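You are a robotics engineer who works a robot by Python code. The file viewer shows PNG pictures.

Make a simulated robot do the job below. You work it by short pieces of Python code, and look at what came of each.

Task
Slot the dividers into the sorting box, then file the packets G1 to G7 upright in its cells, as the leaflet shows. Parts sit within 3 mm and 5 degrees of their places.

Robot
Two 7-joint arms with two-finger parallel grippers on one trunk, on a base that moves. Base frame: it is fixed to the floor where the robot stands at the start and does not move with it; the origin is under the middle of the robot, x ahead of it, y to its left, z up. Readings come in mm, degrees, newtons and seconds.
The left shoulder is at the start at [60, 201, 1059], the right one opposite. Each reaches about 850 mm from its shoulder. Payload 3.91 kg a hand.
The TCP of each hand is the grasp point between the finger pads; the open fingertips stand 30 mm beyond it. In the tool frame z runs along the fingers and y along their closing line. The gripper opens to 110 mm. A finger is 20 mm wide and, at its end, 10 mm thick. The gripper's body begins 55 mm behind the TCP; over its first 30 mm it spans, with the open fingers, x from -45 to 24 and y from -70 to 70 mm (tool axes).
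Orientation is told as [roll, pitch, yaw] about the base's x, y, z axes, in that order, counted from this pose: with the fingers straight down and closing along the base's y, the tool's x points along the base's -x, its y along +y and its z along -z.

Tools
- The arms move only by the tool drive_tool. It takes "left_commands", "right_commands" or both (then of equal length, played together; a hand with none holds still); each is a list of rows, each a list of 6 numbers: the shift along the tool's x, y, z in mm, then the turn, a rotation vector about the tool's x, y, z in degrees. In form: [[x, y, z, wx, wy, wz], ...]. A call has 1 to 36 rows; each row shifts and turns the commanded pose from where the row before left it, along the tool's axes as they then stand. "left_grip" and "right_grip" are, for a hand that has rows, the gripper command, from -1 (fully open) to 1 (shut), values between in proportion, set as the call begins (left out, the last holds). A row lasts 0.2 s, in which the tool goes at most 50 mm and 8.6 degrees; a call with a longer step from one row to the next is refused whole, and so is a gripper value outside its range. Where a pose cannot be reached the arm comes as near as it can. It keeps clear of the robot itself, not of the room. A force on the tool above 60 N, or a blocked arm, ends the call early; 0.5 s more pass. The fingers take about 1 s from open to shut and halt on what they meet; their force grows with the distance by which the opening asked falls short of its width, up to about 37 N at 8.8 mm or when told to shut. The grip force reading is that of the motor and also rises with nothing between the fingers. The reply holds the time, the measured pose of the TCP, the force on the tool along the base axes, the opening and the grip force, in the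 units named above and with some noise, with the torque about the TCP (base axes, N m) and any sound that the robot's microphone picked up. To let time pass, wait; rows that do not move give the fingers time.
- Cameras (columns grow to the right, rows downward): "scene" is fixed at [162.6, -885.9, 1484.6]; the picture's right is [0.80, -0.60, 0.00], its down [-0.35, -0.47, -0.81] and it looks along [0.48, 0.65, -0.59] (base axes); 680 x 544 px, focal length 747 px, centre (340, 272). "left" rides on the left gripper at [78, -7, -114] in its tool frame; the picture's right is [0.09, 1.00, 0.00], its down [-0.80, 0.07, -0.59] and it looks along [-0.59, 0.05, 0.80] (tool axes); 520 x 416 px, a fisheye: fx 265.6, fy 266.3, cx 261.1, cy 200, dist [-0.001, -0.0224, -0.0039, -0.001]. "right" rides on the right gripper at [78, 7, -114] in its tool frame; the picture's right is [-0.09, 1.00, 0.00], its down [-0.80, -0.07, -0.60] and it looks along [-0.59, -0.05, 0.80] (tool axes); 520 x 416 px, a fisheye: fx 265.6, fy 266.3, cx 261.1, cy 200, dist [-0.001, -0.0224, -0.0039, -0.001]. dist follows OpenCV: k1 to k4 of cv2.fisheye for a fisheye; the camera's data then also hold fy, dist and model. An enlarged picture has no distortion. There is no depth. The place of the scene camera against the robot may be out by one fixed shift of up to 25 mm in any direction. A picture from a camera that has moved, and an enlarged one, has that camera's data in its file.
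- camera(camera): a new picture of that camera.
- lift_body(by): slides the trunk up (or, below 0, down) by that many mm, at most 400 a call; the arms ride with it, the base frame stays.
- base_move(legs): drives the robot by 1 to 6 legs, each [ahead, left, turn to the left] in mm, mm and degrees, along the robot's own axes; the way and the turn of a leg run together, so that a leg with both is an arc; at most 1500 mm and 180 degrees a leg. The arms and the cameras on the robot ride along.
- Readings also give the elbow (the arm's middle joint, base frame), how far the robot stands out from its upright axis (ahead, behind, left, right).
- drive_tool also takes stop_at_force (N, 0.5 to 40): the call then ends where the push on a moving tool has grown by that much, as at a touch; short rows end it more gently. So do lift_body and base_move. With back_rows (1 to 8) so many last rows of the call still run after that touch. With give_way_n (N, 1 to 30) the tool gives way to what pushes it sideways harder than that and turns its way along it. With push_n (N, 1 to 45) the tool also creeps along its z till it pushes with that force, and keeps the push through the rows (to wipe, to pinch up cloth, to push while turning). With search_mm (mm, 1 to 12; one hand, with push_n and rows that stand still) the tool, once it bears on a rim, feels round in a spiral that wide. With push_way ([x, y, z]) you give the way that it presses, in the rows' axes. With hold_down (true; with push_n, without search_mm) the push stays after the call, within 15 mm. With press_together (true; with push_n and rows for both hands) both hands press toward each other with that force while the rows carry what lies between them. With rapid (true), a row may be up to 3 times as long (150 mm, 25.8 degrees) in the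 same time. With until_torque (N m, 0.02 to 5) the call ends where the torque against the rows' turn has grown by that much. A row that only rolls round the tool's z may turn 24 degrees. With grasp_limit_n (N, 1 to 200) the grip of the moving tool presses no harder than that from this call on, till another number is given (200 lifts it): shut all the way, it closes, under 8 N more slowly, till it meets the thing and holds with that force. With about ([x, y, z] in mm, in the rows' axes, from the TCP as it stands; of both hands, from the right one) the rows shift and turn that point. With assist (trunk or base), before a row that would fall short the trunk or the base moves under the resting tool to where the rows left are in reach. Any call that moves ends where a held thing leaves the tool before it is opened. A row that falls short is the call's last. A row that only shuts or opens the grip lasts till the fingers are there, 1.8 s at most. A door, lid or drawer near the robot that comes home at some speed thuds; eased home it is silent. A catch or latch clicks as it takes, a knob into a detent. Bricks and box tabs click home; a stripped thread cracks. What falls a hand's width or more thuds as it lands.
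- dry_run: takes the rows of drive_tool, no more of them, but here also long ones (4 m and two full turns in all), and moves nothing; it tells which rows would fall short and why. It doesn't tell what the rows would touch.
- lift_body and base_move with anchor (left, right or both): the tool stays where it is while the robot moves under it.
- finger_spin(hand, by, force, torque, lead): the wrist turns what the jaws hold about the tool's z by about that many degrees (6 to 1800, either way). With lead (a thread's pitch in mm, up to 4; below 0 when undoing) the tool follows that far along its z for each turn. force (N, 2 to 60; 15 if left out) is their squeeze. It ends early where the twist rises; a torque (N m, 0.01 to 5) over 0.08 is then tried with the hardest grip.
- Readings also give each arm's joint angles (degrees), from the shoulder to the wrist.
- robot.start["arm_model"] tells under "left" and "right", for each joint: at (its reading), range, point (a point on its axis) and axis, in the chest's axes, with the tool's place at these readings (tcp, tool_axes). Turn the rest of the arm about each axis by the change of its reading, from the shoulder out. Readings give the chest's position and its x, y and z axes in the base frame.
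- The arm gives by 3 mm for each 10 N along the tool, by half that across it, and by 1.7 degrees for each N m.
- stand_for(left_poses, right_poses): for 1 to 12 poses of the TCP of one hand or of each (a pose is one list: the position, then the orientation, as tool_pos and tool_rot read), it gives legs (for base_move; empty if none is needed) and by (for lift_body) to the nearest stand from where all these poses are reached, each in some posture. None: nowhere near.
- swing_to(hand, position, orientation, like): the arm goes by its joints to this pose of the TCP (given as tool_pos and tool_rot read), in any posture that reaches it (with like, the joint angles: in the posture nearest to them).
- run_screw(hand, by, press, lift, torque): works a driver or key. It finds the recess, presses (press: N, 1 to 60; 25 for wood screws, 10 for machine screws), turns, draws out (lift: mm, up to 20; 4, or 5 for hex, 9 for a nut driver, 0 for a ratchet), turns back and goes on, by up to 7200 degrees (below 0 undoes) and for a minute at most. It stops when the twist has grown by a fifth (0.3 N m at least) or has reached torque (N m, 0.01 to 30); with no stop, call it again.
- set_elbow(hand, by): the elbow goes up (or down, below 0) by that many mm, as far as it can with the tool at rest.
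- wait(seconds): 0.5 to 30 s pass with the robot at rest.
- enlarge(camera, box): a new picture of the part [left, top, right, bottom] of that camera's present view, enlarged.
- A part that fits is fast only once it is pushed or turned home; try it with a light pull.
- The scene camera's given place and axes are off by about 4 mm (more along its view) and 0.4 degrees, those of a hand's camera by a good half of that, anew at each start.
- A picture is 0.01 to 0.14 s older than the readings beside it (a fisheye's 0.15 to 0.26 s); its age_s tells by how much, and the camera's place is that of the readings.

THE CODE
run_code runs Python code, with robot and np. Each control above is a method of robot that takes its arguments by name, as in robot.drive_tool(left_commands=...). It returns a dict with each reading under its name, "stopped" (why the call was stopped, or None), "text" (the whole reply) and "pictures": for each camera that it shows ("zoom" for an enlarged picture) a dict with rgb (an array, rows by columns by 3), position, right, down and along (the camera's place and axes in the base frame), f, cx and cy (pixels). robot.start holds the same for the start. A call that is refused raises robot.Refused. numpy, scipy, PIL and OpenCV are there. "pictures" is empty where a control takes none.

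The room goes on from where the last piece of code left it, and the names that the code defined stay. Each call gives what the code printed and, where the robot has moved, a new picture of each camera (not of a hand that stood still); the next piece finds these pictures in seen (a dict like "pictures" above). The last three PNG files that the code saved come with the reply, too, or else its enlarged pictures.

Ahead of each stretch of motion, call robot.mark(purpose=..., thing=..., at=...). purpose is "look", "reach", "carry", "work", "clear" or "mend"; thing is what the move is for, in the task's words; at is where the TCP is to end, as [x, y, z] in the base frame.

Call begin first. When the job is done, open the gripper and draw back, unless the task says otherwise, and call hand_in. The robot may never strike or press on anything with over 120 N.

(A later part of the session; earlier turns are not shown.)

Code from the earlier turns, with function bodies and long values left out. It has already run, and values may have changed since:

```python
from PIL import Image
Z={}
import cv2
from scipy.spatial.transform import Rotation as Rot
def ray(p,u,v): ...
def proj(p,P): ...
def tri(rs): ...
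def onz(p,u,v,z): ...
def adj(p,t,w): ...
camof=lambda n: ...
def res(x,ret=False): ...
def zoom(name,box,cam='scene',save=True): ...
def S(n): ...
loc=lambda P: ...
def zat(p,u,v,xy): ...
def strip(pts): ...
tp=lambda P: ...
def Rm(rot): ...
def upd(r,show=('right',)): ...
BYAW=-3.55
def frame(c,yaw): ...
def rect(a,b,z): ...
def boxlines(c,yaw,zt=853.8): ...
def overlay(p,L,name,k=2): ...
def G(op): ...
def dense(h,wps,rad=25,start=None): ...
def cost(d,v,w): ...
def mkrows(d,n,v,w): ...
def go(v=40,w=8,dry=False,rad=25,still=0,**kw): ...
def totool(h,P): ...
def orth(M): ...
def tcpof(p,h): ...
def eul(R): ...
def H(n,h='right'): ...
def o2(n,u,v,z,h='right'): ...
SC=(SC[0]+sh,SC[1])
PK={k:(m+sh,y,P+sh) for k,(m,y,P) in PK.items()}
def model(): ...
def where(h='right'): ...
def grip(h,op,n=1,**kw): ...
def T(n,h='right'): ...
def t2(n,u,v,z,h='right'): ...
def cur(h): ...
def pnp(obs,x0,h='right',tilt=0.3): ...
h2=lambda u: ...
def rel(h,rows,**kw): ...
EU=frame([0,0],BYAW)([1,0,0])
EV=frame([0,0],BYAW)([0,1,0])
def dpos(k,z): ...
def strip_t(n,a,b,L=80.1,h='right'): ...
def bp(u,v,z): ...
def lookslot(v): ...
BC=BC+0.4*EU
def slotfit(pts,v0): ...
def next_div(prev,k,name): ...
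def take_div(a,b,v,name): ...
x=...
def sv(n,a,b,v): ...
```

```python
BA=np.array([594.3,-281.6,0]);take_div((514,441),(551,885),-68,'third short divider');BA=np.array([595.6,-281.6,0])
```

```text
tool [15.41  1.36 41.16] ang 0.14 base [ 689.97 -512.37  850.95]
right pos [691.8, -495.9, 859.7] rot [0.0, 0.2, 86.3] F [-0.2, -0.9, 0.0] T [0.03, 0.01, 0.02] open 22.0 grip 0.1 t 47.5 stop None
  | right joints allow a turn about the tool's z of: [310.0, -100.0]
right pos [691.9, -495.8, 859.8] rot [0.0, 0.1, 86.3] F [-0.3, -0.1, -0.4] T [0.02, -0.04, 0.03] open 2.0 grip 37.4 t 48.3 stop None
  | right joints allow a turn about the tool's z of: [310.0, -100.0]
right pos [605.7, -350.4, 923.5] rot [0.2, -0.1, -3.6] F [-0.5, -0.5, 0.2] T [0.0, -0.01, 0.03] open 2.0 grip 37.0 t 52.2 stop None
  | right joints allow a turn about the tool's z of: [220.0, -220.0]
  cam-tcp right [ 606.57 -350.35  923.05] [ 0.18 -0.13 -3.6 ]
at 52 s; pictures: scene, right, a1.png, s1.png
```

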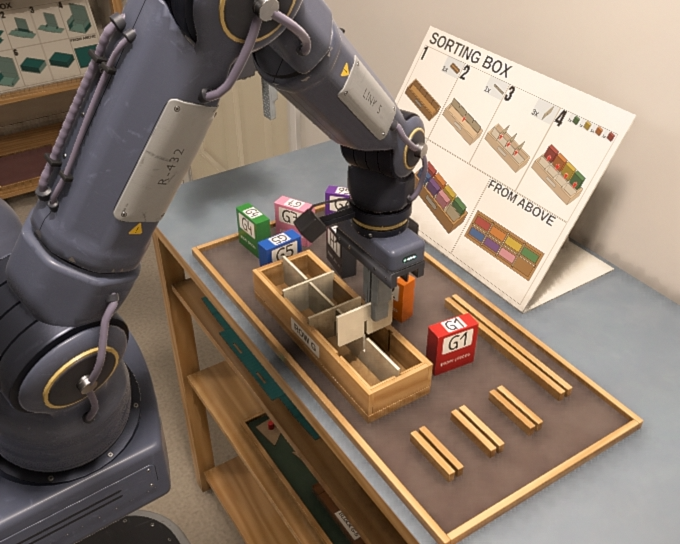

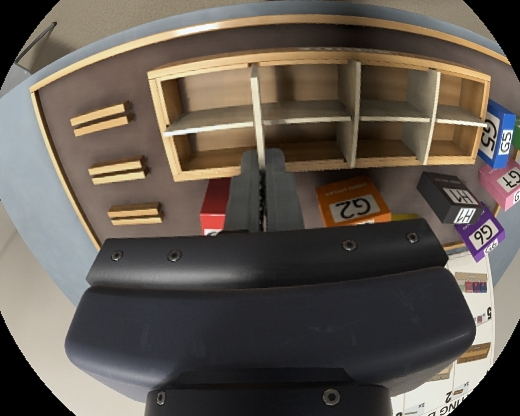

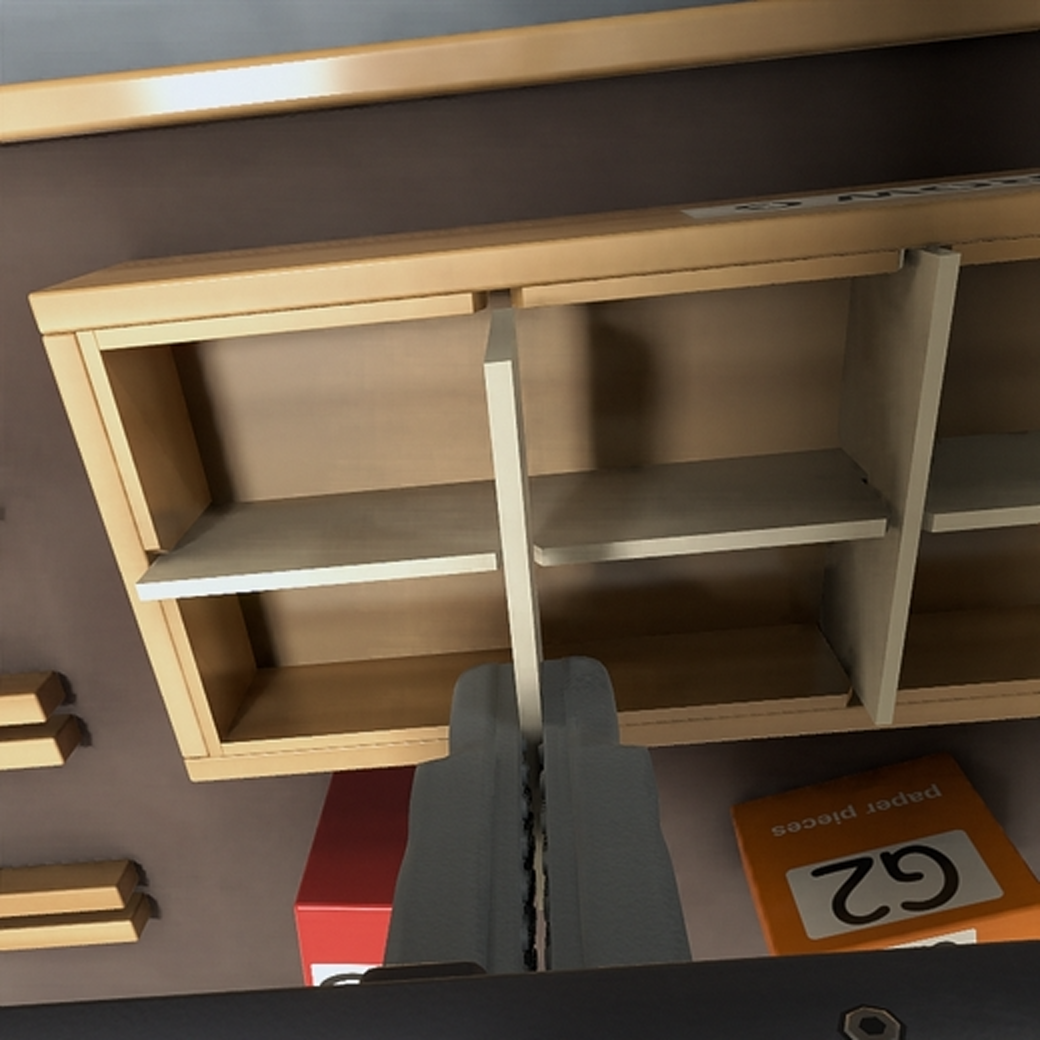

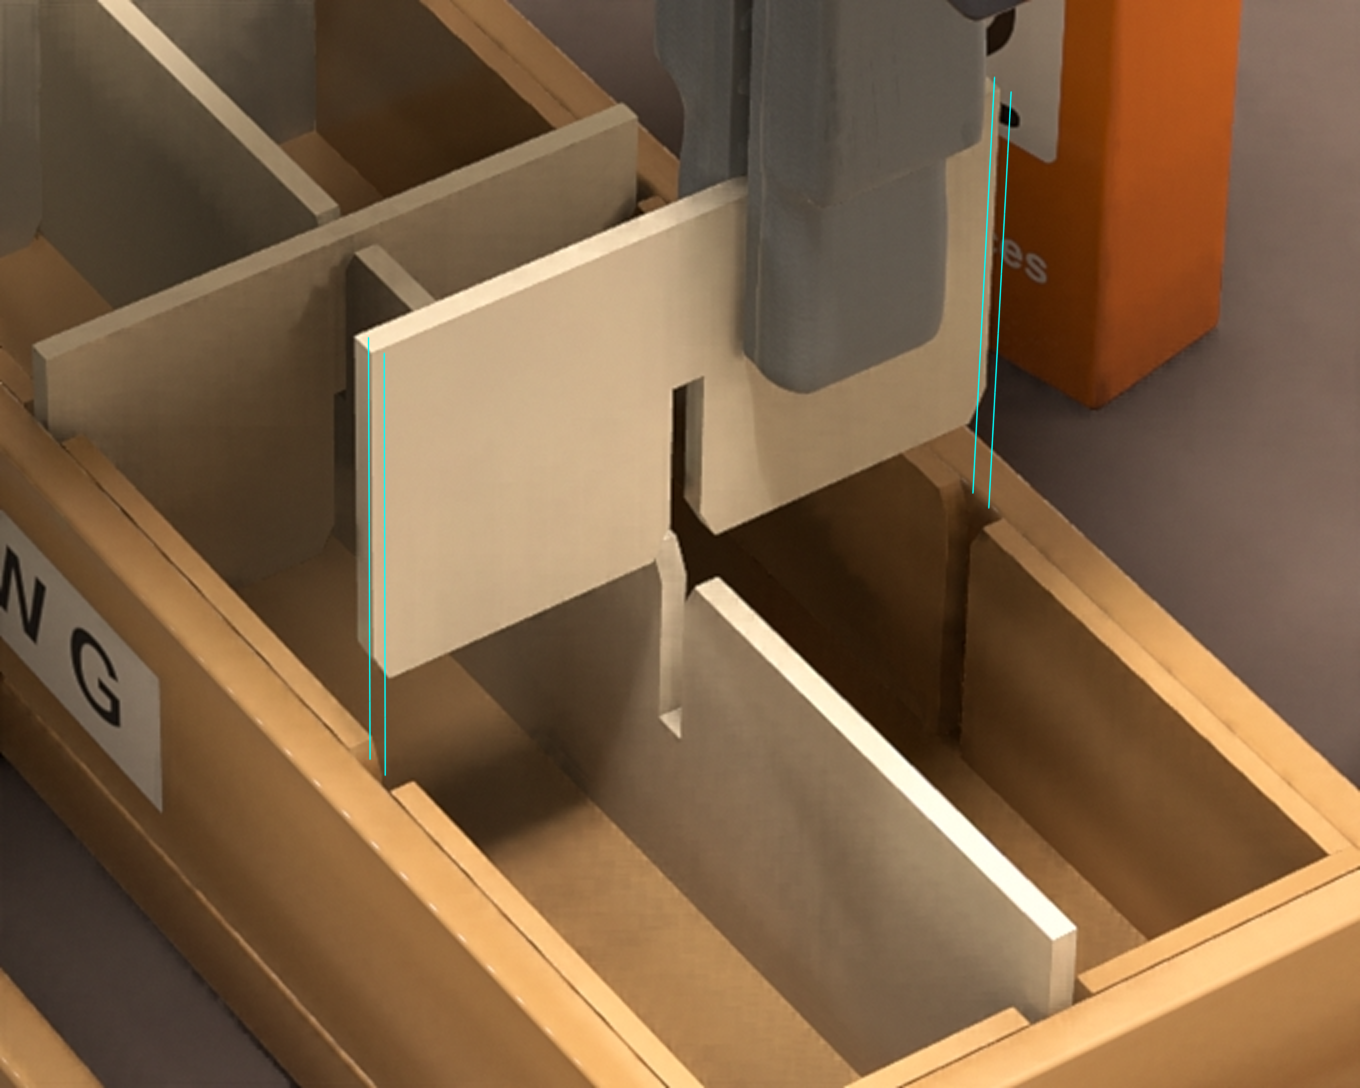

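```python
x=slotfit([(28,294,-46.6,-143.6),(191,782,46.6,-143.6),(100,349,-37.7,-134.6),(220,743,37.7,-134.6),(473,311,-37.7,-72.1),(523,306,-37.7,-63.9),(898,271,-37.7,-4.1),(845,694,37.7,-4.1)],-68)
e=t2('a1',497,361,8.6);print(e,t2('a1',503,309,50),sv('s1',371,353,-69.5-x[1]),sv('s1',999,91,-69.5-x[1]))
dx=x[0]-(e[0]-40.1);dy=x[1];print(dx,dy);assert abs(dx)<3 and abs(dy)<3
rel('right',[[dx*.8,dy,4]]+[[0,0,5]]*8+[[0,0,2]]*5,stop_at_force=7);where();lookslot(-68)
```

```text
pose [16.51 -1.48 67.97  0.04 -0.05  0.11] res [-1.55 -0.9   0.51 -1.04 -0.4  -0.37  1.19 -0.74  0.23  1.17  0.34  1.28 -1.32 -0.15  1.78  0.41  0.4  -0.51]
box centre [ 594.38 -282.72  855.03]
[56.99  0.1   8.6 ] [56.62 -0.04 50.  ] [-40.6  -68.02 914.22] [ 39.57 -68.02 914.26]
-0.3888470507177111 -1.4820657457891528
right pos [606.8, -351.1, 873.8] rot [0.2, 0.0, -3.5] F [0.1, 0.2, -0.5] T [0.03, -0.02, 0.0] open 2.0 grip 36.8 t 55.4 stop stopped in row 14 (right hand): the force on the tool changed by as much as was asked; the commanded pose now lies on the row's line, as far along as the tool got
  | right joints allow a turn about the tool's z of: [220.0, -230.0]
  | stopped in row 14 (right hand): the force on the tool changed by as much as was asked; the commanded pose now lies on the row's line, as far along as the tool got
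  cam-tcp right [ 607.35 -351.68  873.72] [ 0.17 -0.06 -3.5 ]
at 55 s; pictures: scene, right, a1.png, s1.png
```

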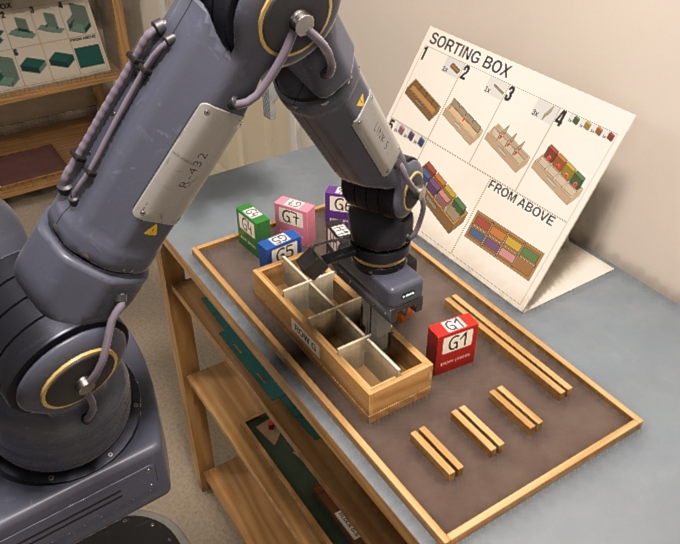

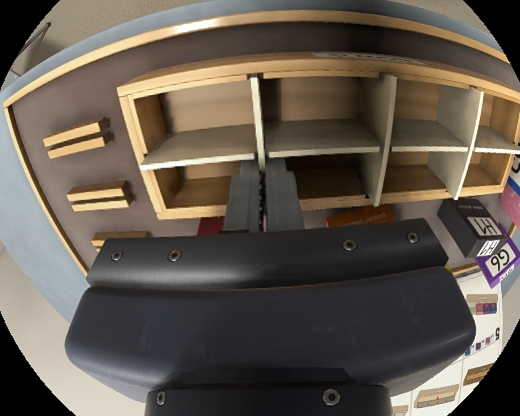

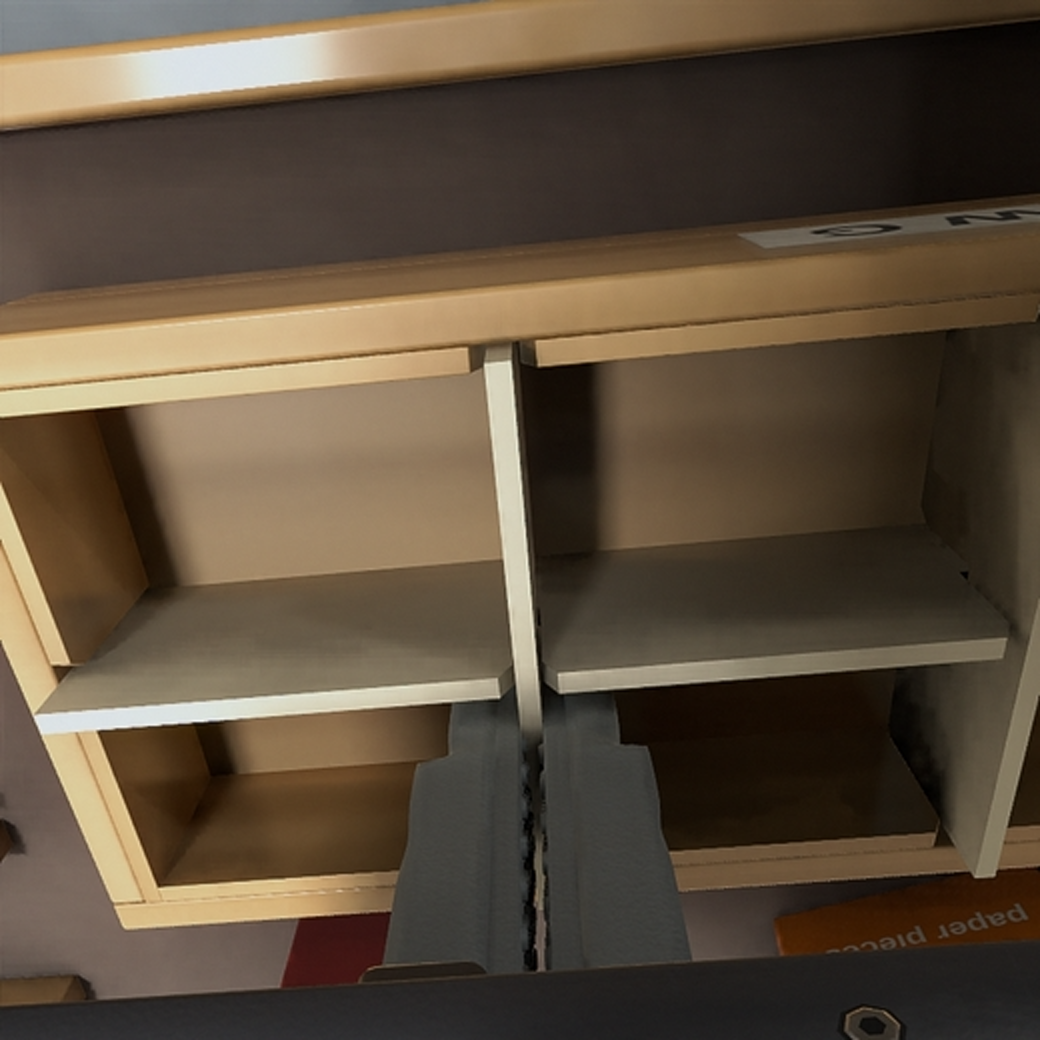

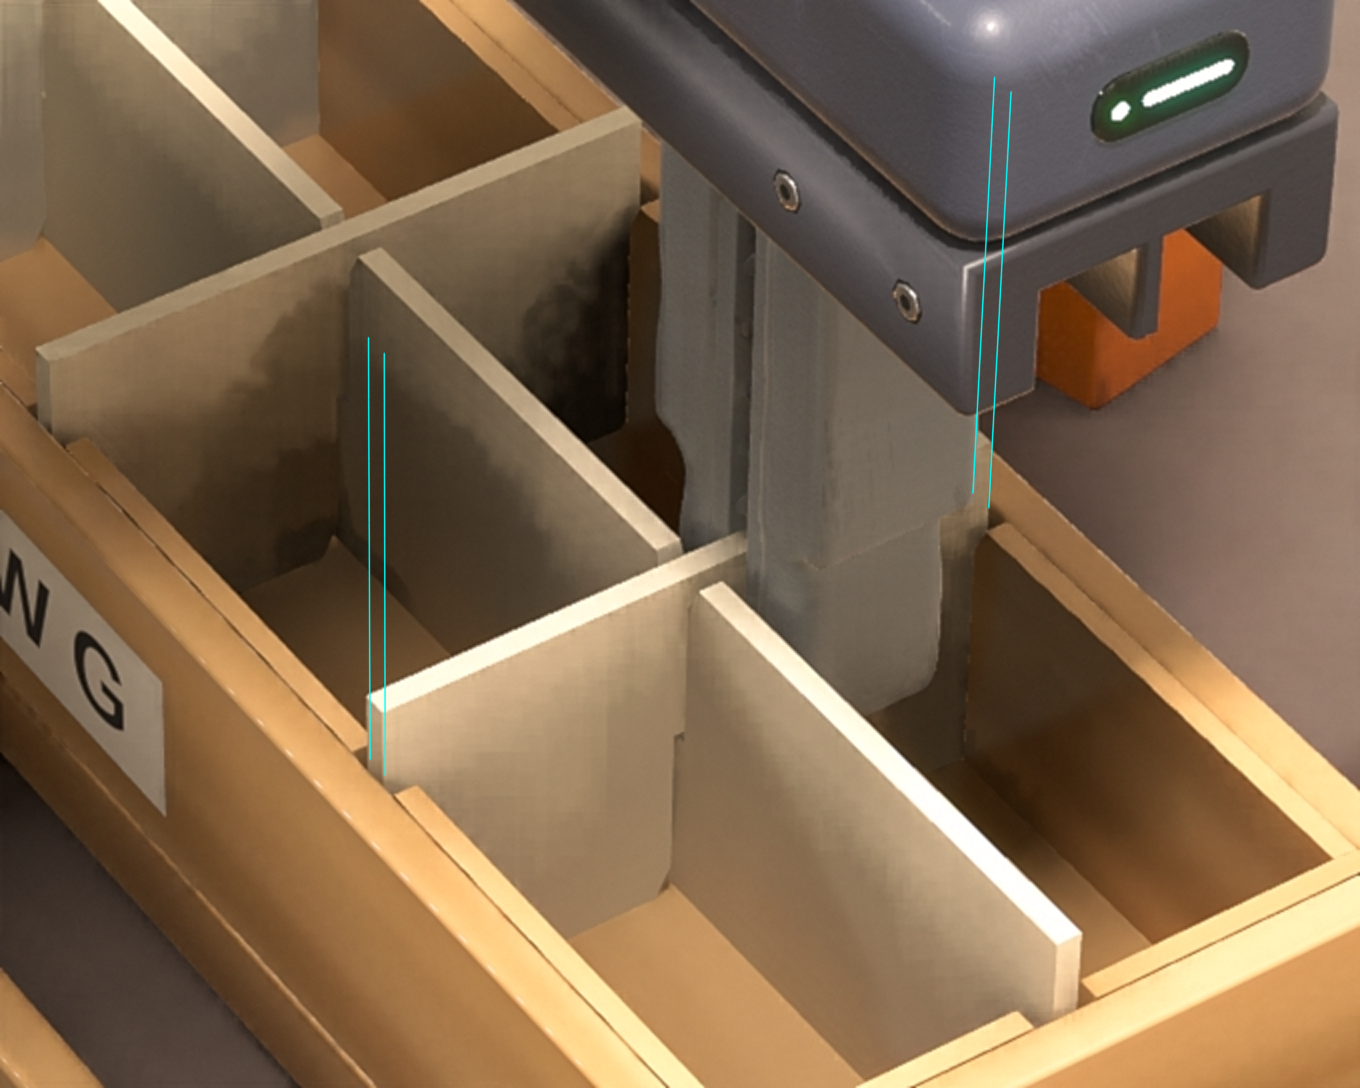

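```python
src=np.float32([[205,147.5],[485,329],[419.5,444],[148,255]]);k=4
dst=np.float32([[20,20],[20+287.2*k,20],[20+287.2*k,20+93.2*k],[20,20+93.2*k]])
Hm=cv2.getPerspectiveTransform(src,dst);im=cv2.warpPerspective(Z['leaf2']['rgb'],Hm,(1190,415),flags=cv2.INTER_CUBIC)
for u in(-19.6,19.6):
    for v in(-102,-34,34,102):
        cx_,cy_=20+(143.6-v)*k,20+(46.6-u)*k
        cv2.rectangle(im,(int(cx_-29.8*k),int(cy_-11.7*k)),(int(cx_+29.8*k),int(cy_+11.7*k)),(0,255,255),1)
Image.fromarray(im).save('rect.png')
```

```text
at 55 s; pictures: rect.png
```

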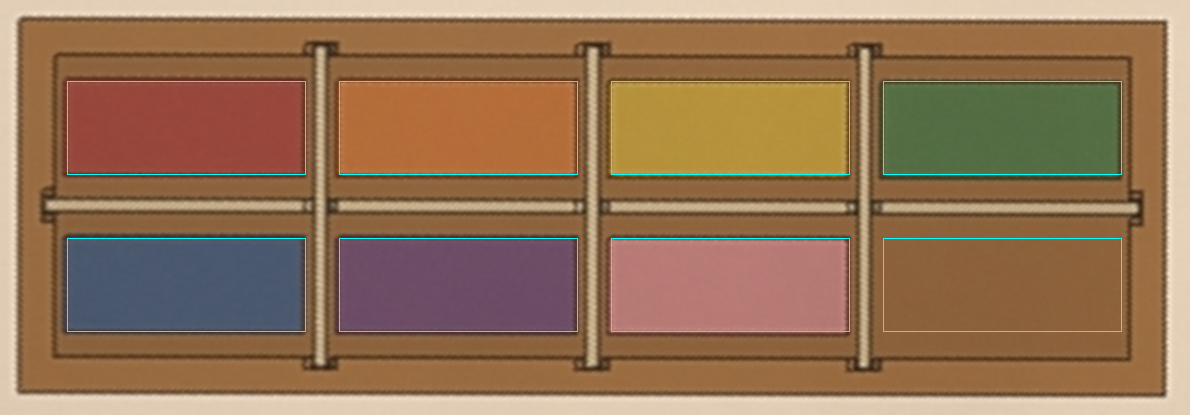

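```python
BC=BC-0.7*EV;BA=np.array([595.1,-282.6,0]);OFF=np.array([1.3,0.6,0])
def ppos(k,z):return np.array([*PK[k][0][:2],z])+OFF
t,R=cur('right')
robot.mark(purpose='clear',thing='third short divider',at=[t[0],t[1],925]);grip('right',42)
t1,R=cur('right');t=(t+t1)/2
robot.mark(purpose='reach',thing='packet G1',at=list(ppos('G1',886)))
go(right=[([t[0],t[1],930],BYAW),(ppos('G1',930),-9.8),(ppos('G1',886),-9.8)],v=28,rad=18,still=1);where()
zoom('a1',[170,0,350,230],'right',False);overlay(T('a1'),[rect(30,12,15)],'a1')
```

```text
right pos [607.1, -351.3, 873.7] rot [0.2, 0.1, -3.5] F [0.9, -1.0, 0.7] T [0.0, -0.02, -0.01] open 41.8 grip 0.1 t 56.4 stop None
  | right joints allow a turn about the tool's z of: [220.0, -230.0]
right pos [687.5, -403.9, 886.4] rot [0.1, -0.2, -9.5] F [-0.4, 0.2, -0.5] T [0.01, -0.03, 0.01] open 41.8 grip 0.0 t 58.8 stop None
  | right joints allow a turn about the tool's z of: [210.0, -210.0]
  cam-tcp right [ 687.72 -404.16  887.46] [ 0.06 -0.25 -9.57]
at 59 s; pictures: scene, right, a1.png
```

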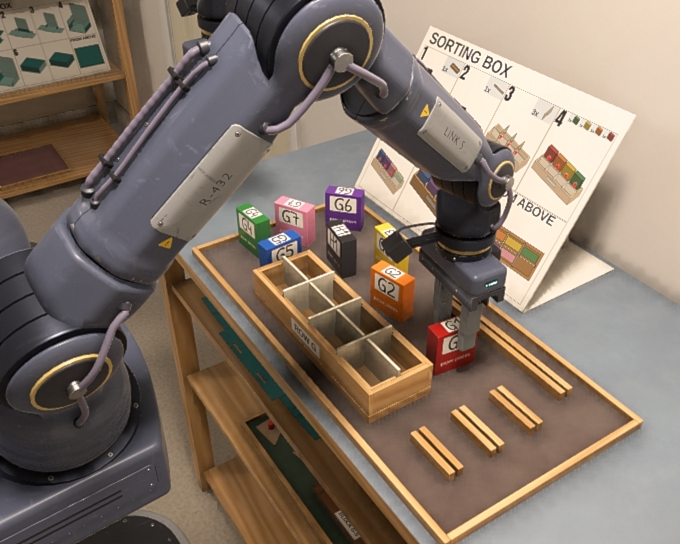

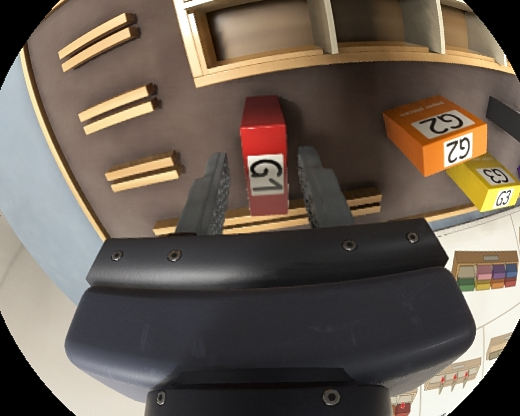

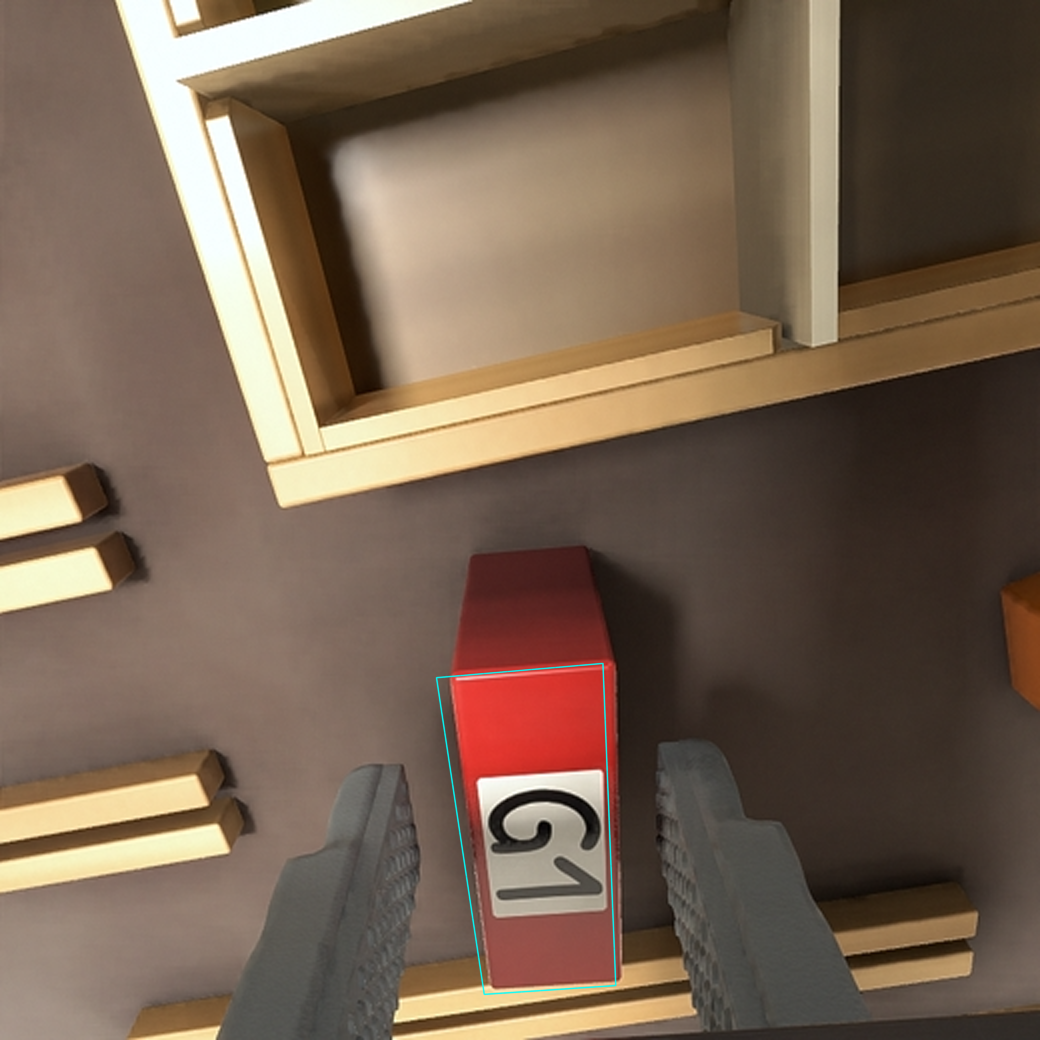

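```python
CELL={'G1':(19.5,102),'G2':(19.5,34),'G3':(19.5,-34),'G4':(19.5,-102),'G5':(-19.5,102),'G6':(-19.5,34),'G7':(-19.5,-34)}
def lookcell(k,h):
    u,v=CELL[k]
    zoom('a1',[150,10,370,235],h,False);overlay(T('a1',h),[],'a1')
    u0,v0=proj(adj(robot.start['pictures']['scene'],*SC),frame(BC,BYAW)([u,v,885]))[0]
    zoom('s1',[int(u0-70),int(v0-56),int(u0+70),int(v0+56)],save=False)
    overlay(S('s1'),[frame(BC,BYAW)([[u+a,v+b,866],[u+a,v+b,937]]) for a,b in((-12,30),(-12,-30),(12,-30))],'s1')
def carry(k,h,yaw,zc=978,dy=0,dx=0):
    t1,_=cur(h)
    r=rel(h,[[dx,dy,0]],grasp_limit_n=16,**{h+'_grip':1.0});t,R=cur(h);t=(t+t1+R@[dx,dy,0])/2
    assert 20<r[h+'_opening']<26
    u,v=CELL[k];robot.mark(purpose='carry',thing='packet '+k,at=list(bp(u,v,900)))
    go(v=32,rad=18,still=2,**{h:[([t[0],t[1],zc],eul(R)[2]),(bp(u,v,zc),yaw),(bp(u,v,953),yaw)]});where(h);lookcell(k,h)
carry('G1','right',90+BYAW,zc=972,dy=1.5)
```

```text
right pos [687.8, -402.9, 887.2] rot [-0.1, -0.3, -9.6] F [-0.9, -0.1, 0.2] T [0.0, 0.03, 0.0] open 24.0 grip 2.0 t 60.0 stop None
  | right joints allow a turn about the tool's z of: [210.0, -220.0]
right pos [620.6, -179.8, 952.9] rot [0.1, -0.1, 86.5] F [-0.1, -0.9, -0.4] T [0.0, 0.0, 0.01] open 22.7 grip 14.1 t 64.1 stop None
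  | right joints allow a turn about the tool's z of: [280.0, -150.0]
  cam-tcp right [ 620.11 -179.99  953.88] [ 0.07 -0.15 86.44]
at 64 s; pictures: scene, right, a1.png, s1.png
```

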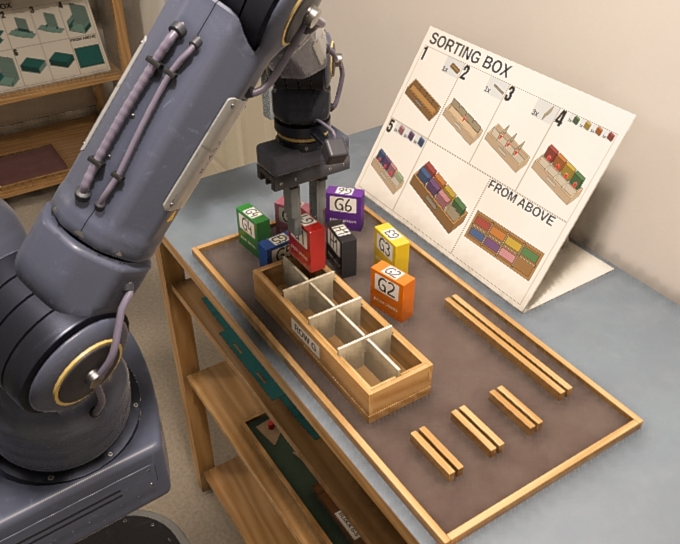

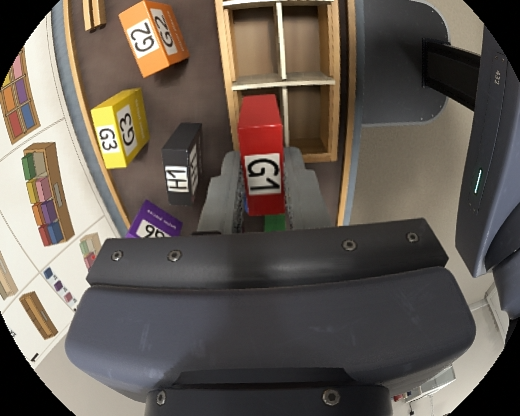

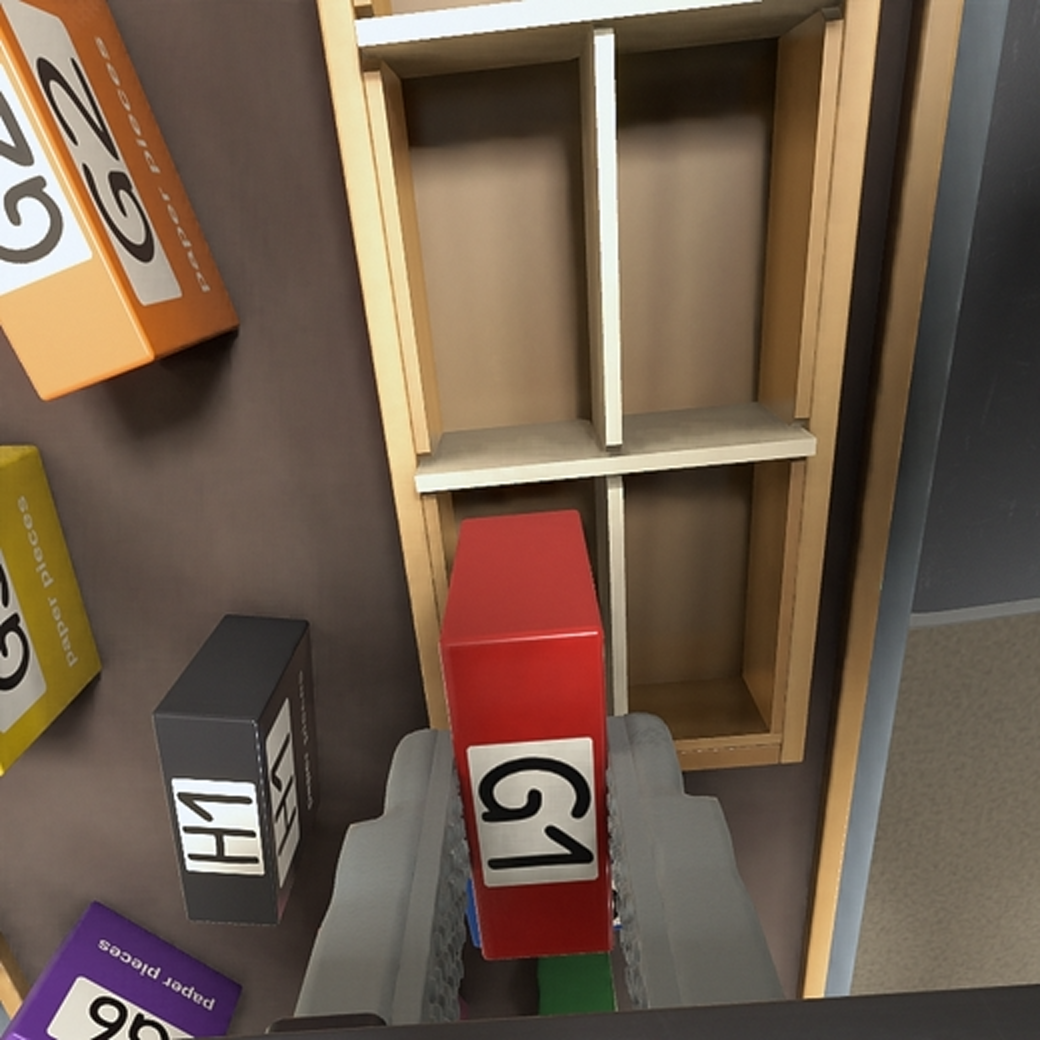

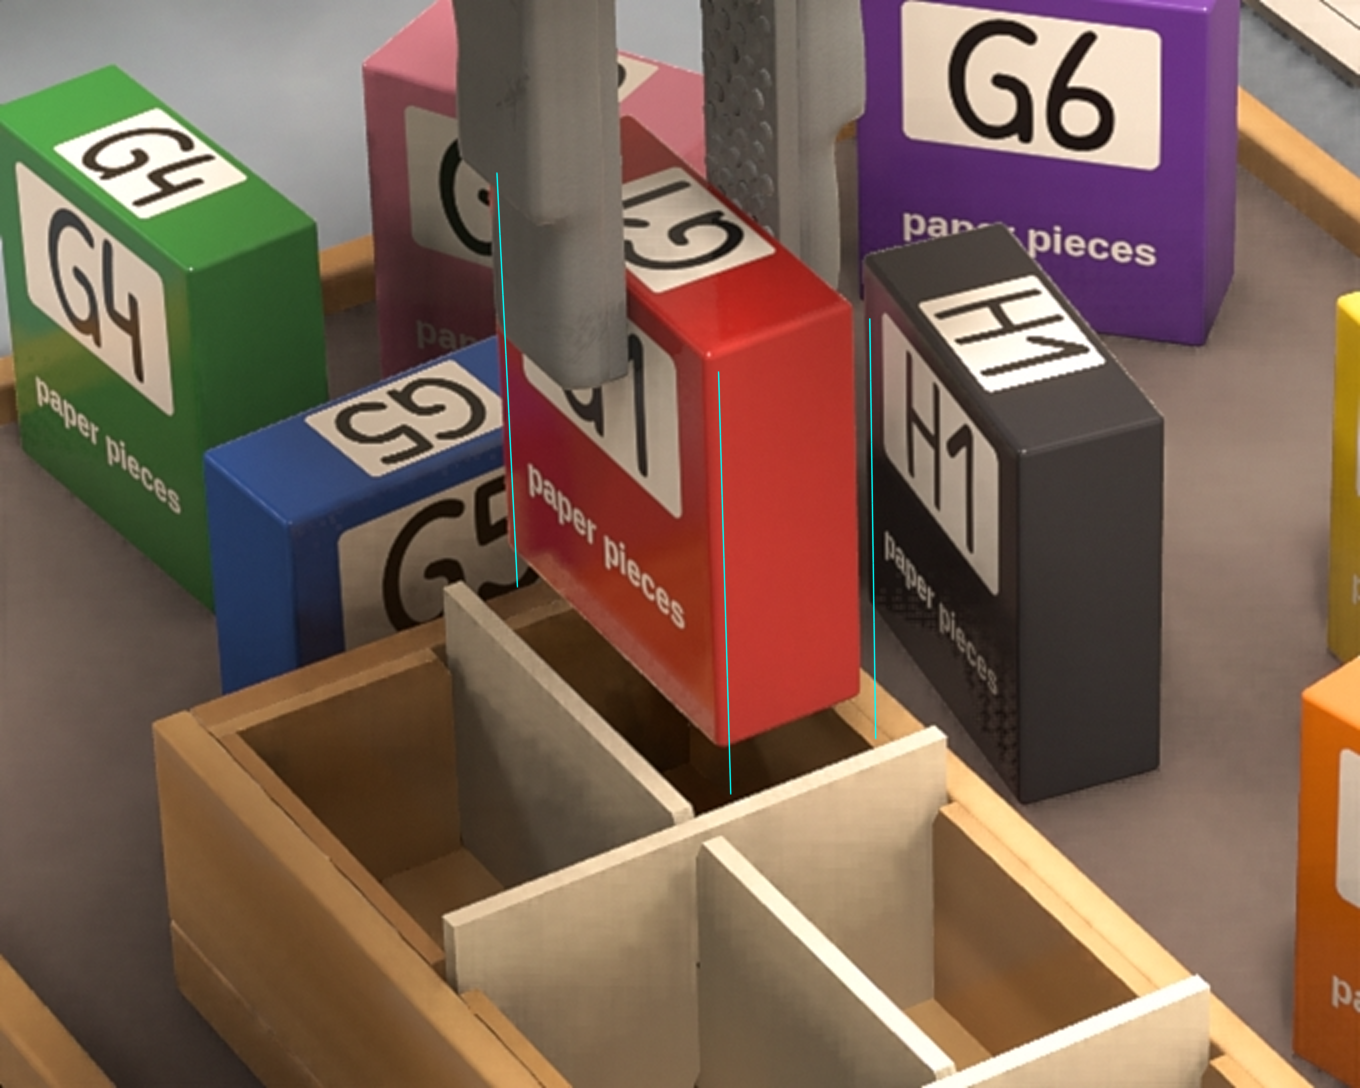

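```python
def cellfit(k,h,pts,pk,sg=1):
    u0,v0=CELL[k]
    x=pnp([('a1',a,b,[-sg*(v-v0),-sg*(u-u0),-dz]) for a,b,u,v,dz in pts],[0,0,98,0,0,0],h,tilt=0.15)
    t,R=cur(h);print('box centre',t+R@x[:3]-v0*EV-u0*EU)
    Pm=[[29.75,-11.5,0],[29.75,11.5,0],[-29.75,11.5,0],[-29.75,-11.5,0],[29.75,-11.5,65],[29.75,11.5,65]]
    y=pnp([('a1',*q,P) for q,P in zip(pk,Pm) if q],[0,0,15,0,0,0],h,tilt=2)
    Ry=Rot.from_euler('xyz',y[3:],degrees=True);c_=y[:3]+Ry.apply([0,0,50])
    d=x[:3]-c_;d[2]=x[2]+35-(y[2]+65);print('corr',d,'yaw',x[5]-y[5]);return d,x[5]-y[5]
d,a=cellfit('G1','right',[(802,763,-46.6,143.6,0),(770,733,-37.7,134.6,0),(429,451,37.7,63.9,0),(796,418,-37.7,63.9,0),(382,70,37.7,4.1,0),(825,20,-37.7,4.1,0),(614,445,0,63.9,10.3),(604,35,0,4.1,10.3)],[(441,646),(602,631),(612,951),(484,960),(462,519),(579,510)])
```

```text
pose [ 2.06 -0.41 98.94 -0.02 -0.06  0.37] res [ 0.65 -0.7  -0.09 -0.32  0.48 -0.26 -1.03  0.11 -2.41 -0.43  1.63  0.61  0.23 -0.54  0.59  1.01 -0.23 -0.62]
box centre [ 594.5  -282.41  854.93]
pose [-0.06 -0.03 16.21  0.36  0.72  0.52] res [ 0.04 -1.27 -0.26  1.03 -0.32  0.63  0.83 -0.15  0.51  0.3  -0.75 -0.5   0.27  0.54]
corr [ 1.49 -0.07 52.74] yaw -0.15112094709743368
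at 64 s; pictures: none, as the robot has not moved
```

```python
def lower(k,h,d,a=0):
    dz=d[2]-4-4
    r=rel(h,[[d[0],d[1],4,0,0,a]]+[[0,0,dz/9]]*9+[[0,0,1.5]]*5,stop_at_force=4);where(h)
    u,v=CELL[k];u0,v0=proj(adj(robot.start['pictures']['scene'],*SC),frame(BC,BYAW)([u,v,870]))[0]
    zoom('s1',[int(u0-60),int(v0-48),int(u0+60),int(v0+48)],save=False)
    overlay(S('s1'),[frame(BC,BYAW)(np.array(rect(11.5,29.75,886.3))+[u,v,0])],'s1',1)
lower('G1','right',d)
```

```text
right pos [621.0, -180.2, 900.0] rot [0.1, -0.1, 86.5] F [0.5, -0.8, -0.6] T [-0.01, 0.01, 0.02] open 22.7 grip 13.4 t 67.5 stop stopped in row 14 (right hand): the force on the tool changed by as much as was asked; the commanded pose now lies on the row's line, as far along as the tool got
  | right joints allow a turn about the tool's z of: [280.0, -160.0]
  | stopped in row 14 (right hand): the force on the tool changed by as much as was asked; the commanded pose now lies on the row's line, as far along as the tool got
  cam-tcp right [ 620.62 -181.02  900.57] [ 0.06 -0.14 86.43]
at 67 s; pictures: scene, right, s1.png
```

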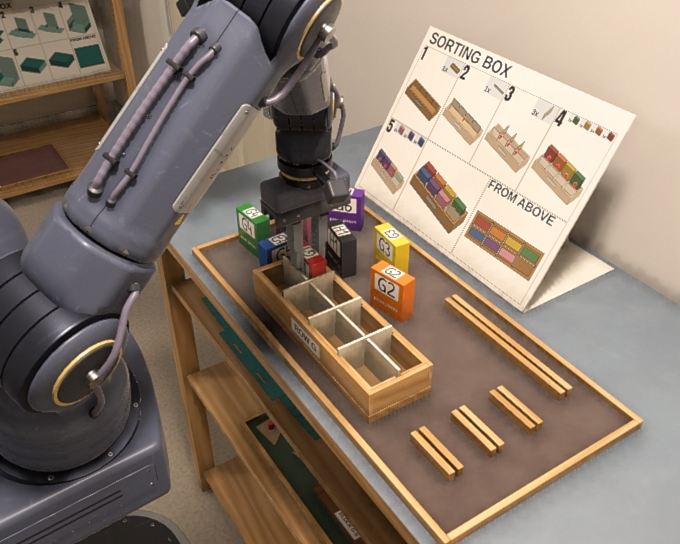

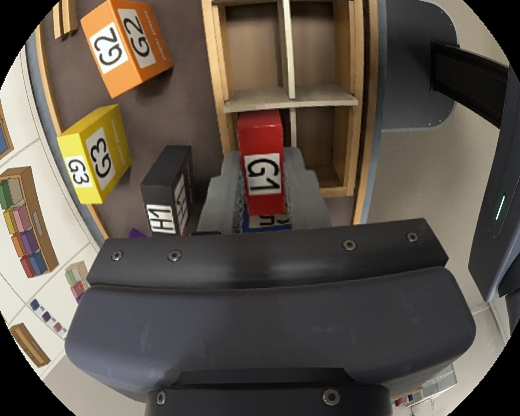

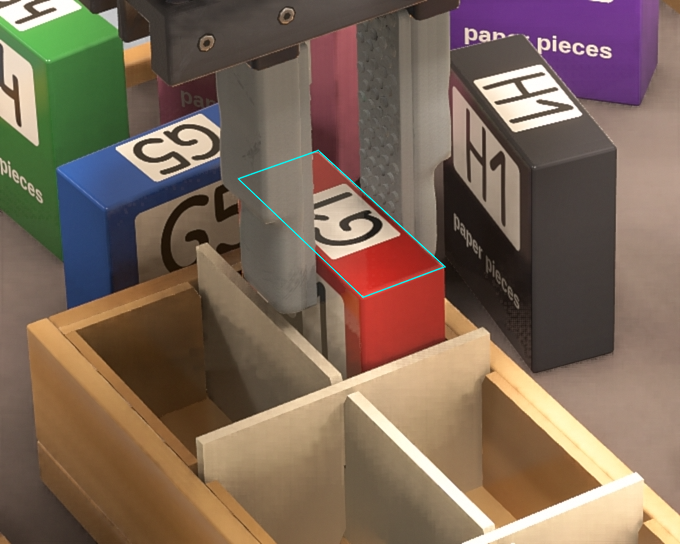

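```python
def next_pk(h,prev,k,yaw,op=40,zc=938):
    t,R=cur(h)
    robot.mark(purpose='clear',thing='packet '+prev,at=[t[0],t[1],zc]);grip(h,op)
    t1,R=cur(h);t=(t+t1)/2
    robot.mark(purpose='reach',thing='packet '+k,at=list(ppos(k,886)))
    go(v=32,rad=18,still=1,**{h:[([t[0],t[1],zc],eul(R)[2]),(ppos(k,zc),yaw),(ppos(k,886),yaw)]});where(h)
    zoom('a1',[170,40,350,230],h,False);overlay(T('a1',h),[rect(29.75,11.5,15.5)],'a1',1)
def carry(k,h,yaw,zc=980,extra={}):
    t1,_=cur(h)
    r=grip(h,0,n=1,grasp_limit_n=16);t,R=cur(h);t=(t+t1)/2
    assert 20<r[h+'_opening']<26 and r[h+'_grip_force']>6
    u,v=CELL[k];robot.mark(purpose='carry',thing='packet '+k,at=list(bp(u,v,900)))
    go(v=32,rad=18,still=2,**{h:[([t[0],t[1],zc],eul(R)[2]),(bp(u,v,zc),yaw),(bp(u,v,953),yaw)]},**extra);where(h);lookcell(k,h)
OFF=np.array([1.0,0.8,0])
next_pk('right','G1','G2',99)
```

```text
right pos [622.5, -182.1, 899.5] rot [0.1, -0.1, 86.5] F [0.4, 0.5, -0.4] T [0.0, 0.01, 0.01] open 39.7 grip 0.0 t 68.0 stop None
  | right joints allow a turn about the tool's z of: [280.0, -160.0]
right pos [696.8, -273.2, 887.2] rot [0.1, 0.1, 98.8] F [-0.1, -0.7, -0.1] T [-0.02, 0.0, -0.01] open 39.7 grip 0.1 t 70.0 stop None
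  | right joints allow a turn about the tool's z of: [300.0, -120.0]
  cam-tcp right [ 696.6  -273.    886.76] [ 0.05  0.08 98.83]
at 70 s; pictures: scene, right, a1.png
```

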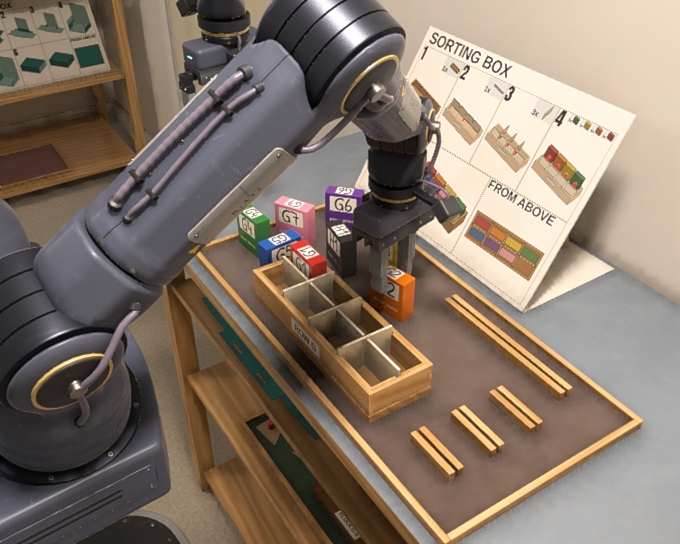

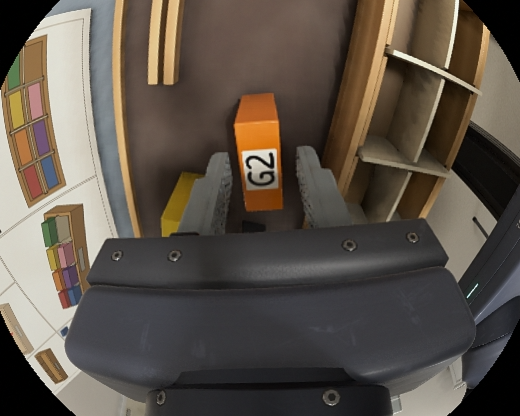

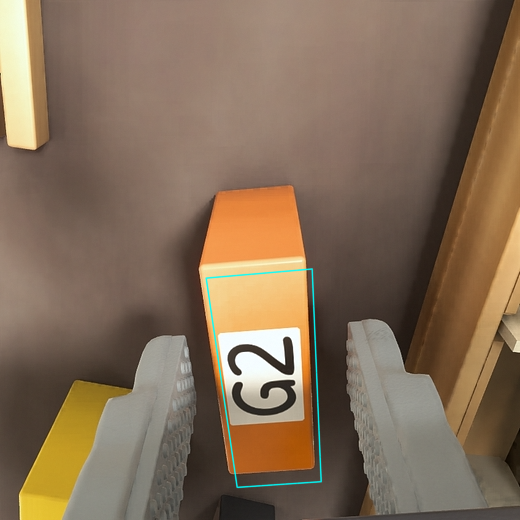

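```python
def carry(k,h,yaw,zc=980,dv=0,du=0,extra={}):
    t1,_=cur(h)
    r=grip(h,0,n=1,grasp_limit_n=16);t,R=cur(h);t=(t+t1)/2
    assert 20<r[h+'_opening']<26 and r[h+'_grip_force']>6
    u,v=CELL[k];u+=du;v+=dv;robot.mark(purpose='carry',thing='packet '+k,at=list(bp(u,v,900)))
    go(v=32,rad=18,still=2,**{h:[([t[0],t[1],zc],eul(R)[2]),(bp(u,v,zc),yaw),(bp(u,v,953),yaw)]},**extra);where(h);lookcell(k,h)
carry('G2','right',90+BYAW,zc=976,dv=2)
```

```text
right pos [696.6, -273.6, 887.6] rot [0.2, 0.1, 98.8] F [-0.3, -0.8, 0.2] T [0.0, -0.01, 0.04] open 23.1 grip 13.5 t 71.9 stop None
  | right joints allow a turn about the tool's z of: [300.0, -120.0]
right pos [616.0, -247.4, 953.4] rot [-0.3, 0.0, 86.6] F [-0.7, 0.7, -0.8] T [0.0, -0.01, 0.0] open 23.1 grip 12.7 t 74.2 stop None
  | right joints allow a turn about the tool's z of: [290.0, -150.0]
  cam-tcp right [ 616.07 -247.51  952.57] [-0.36  0.   86.57]
at 74 s; pictures: scene, right, a1.png, s1.png
```

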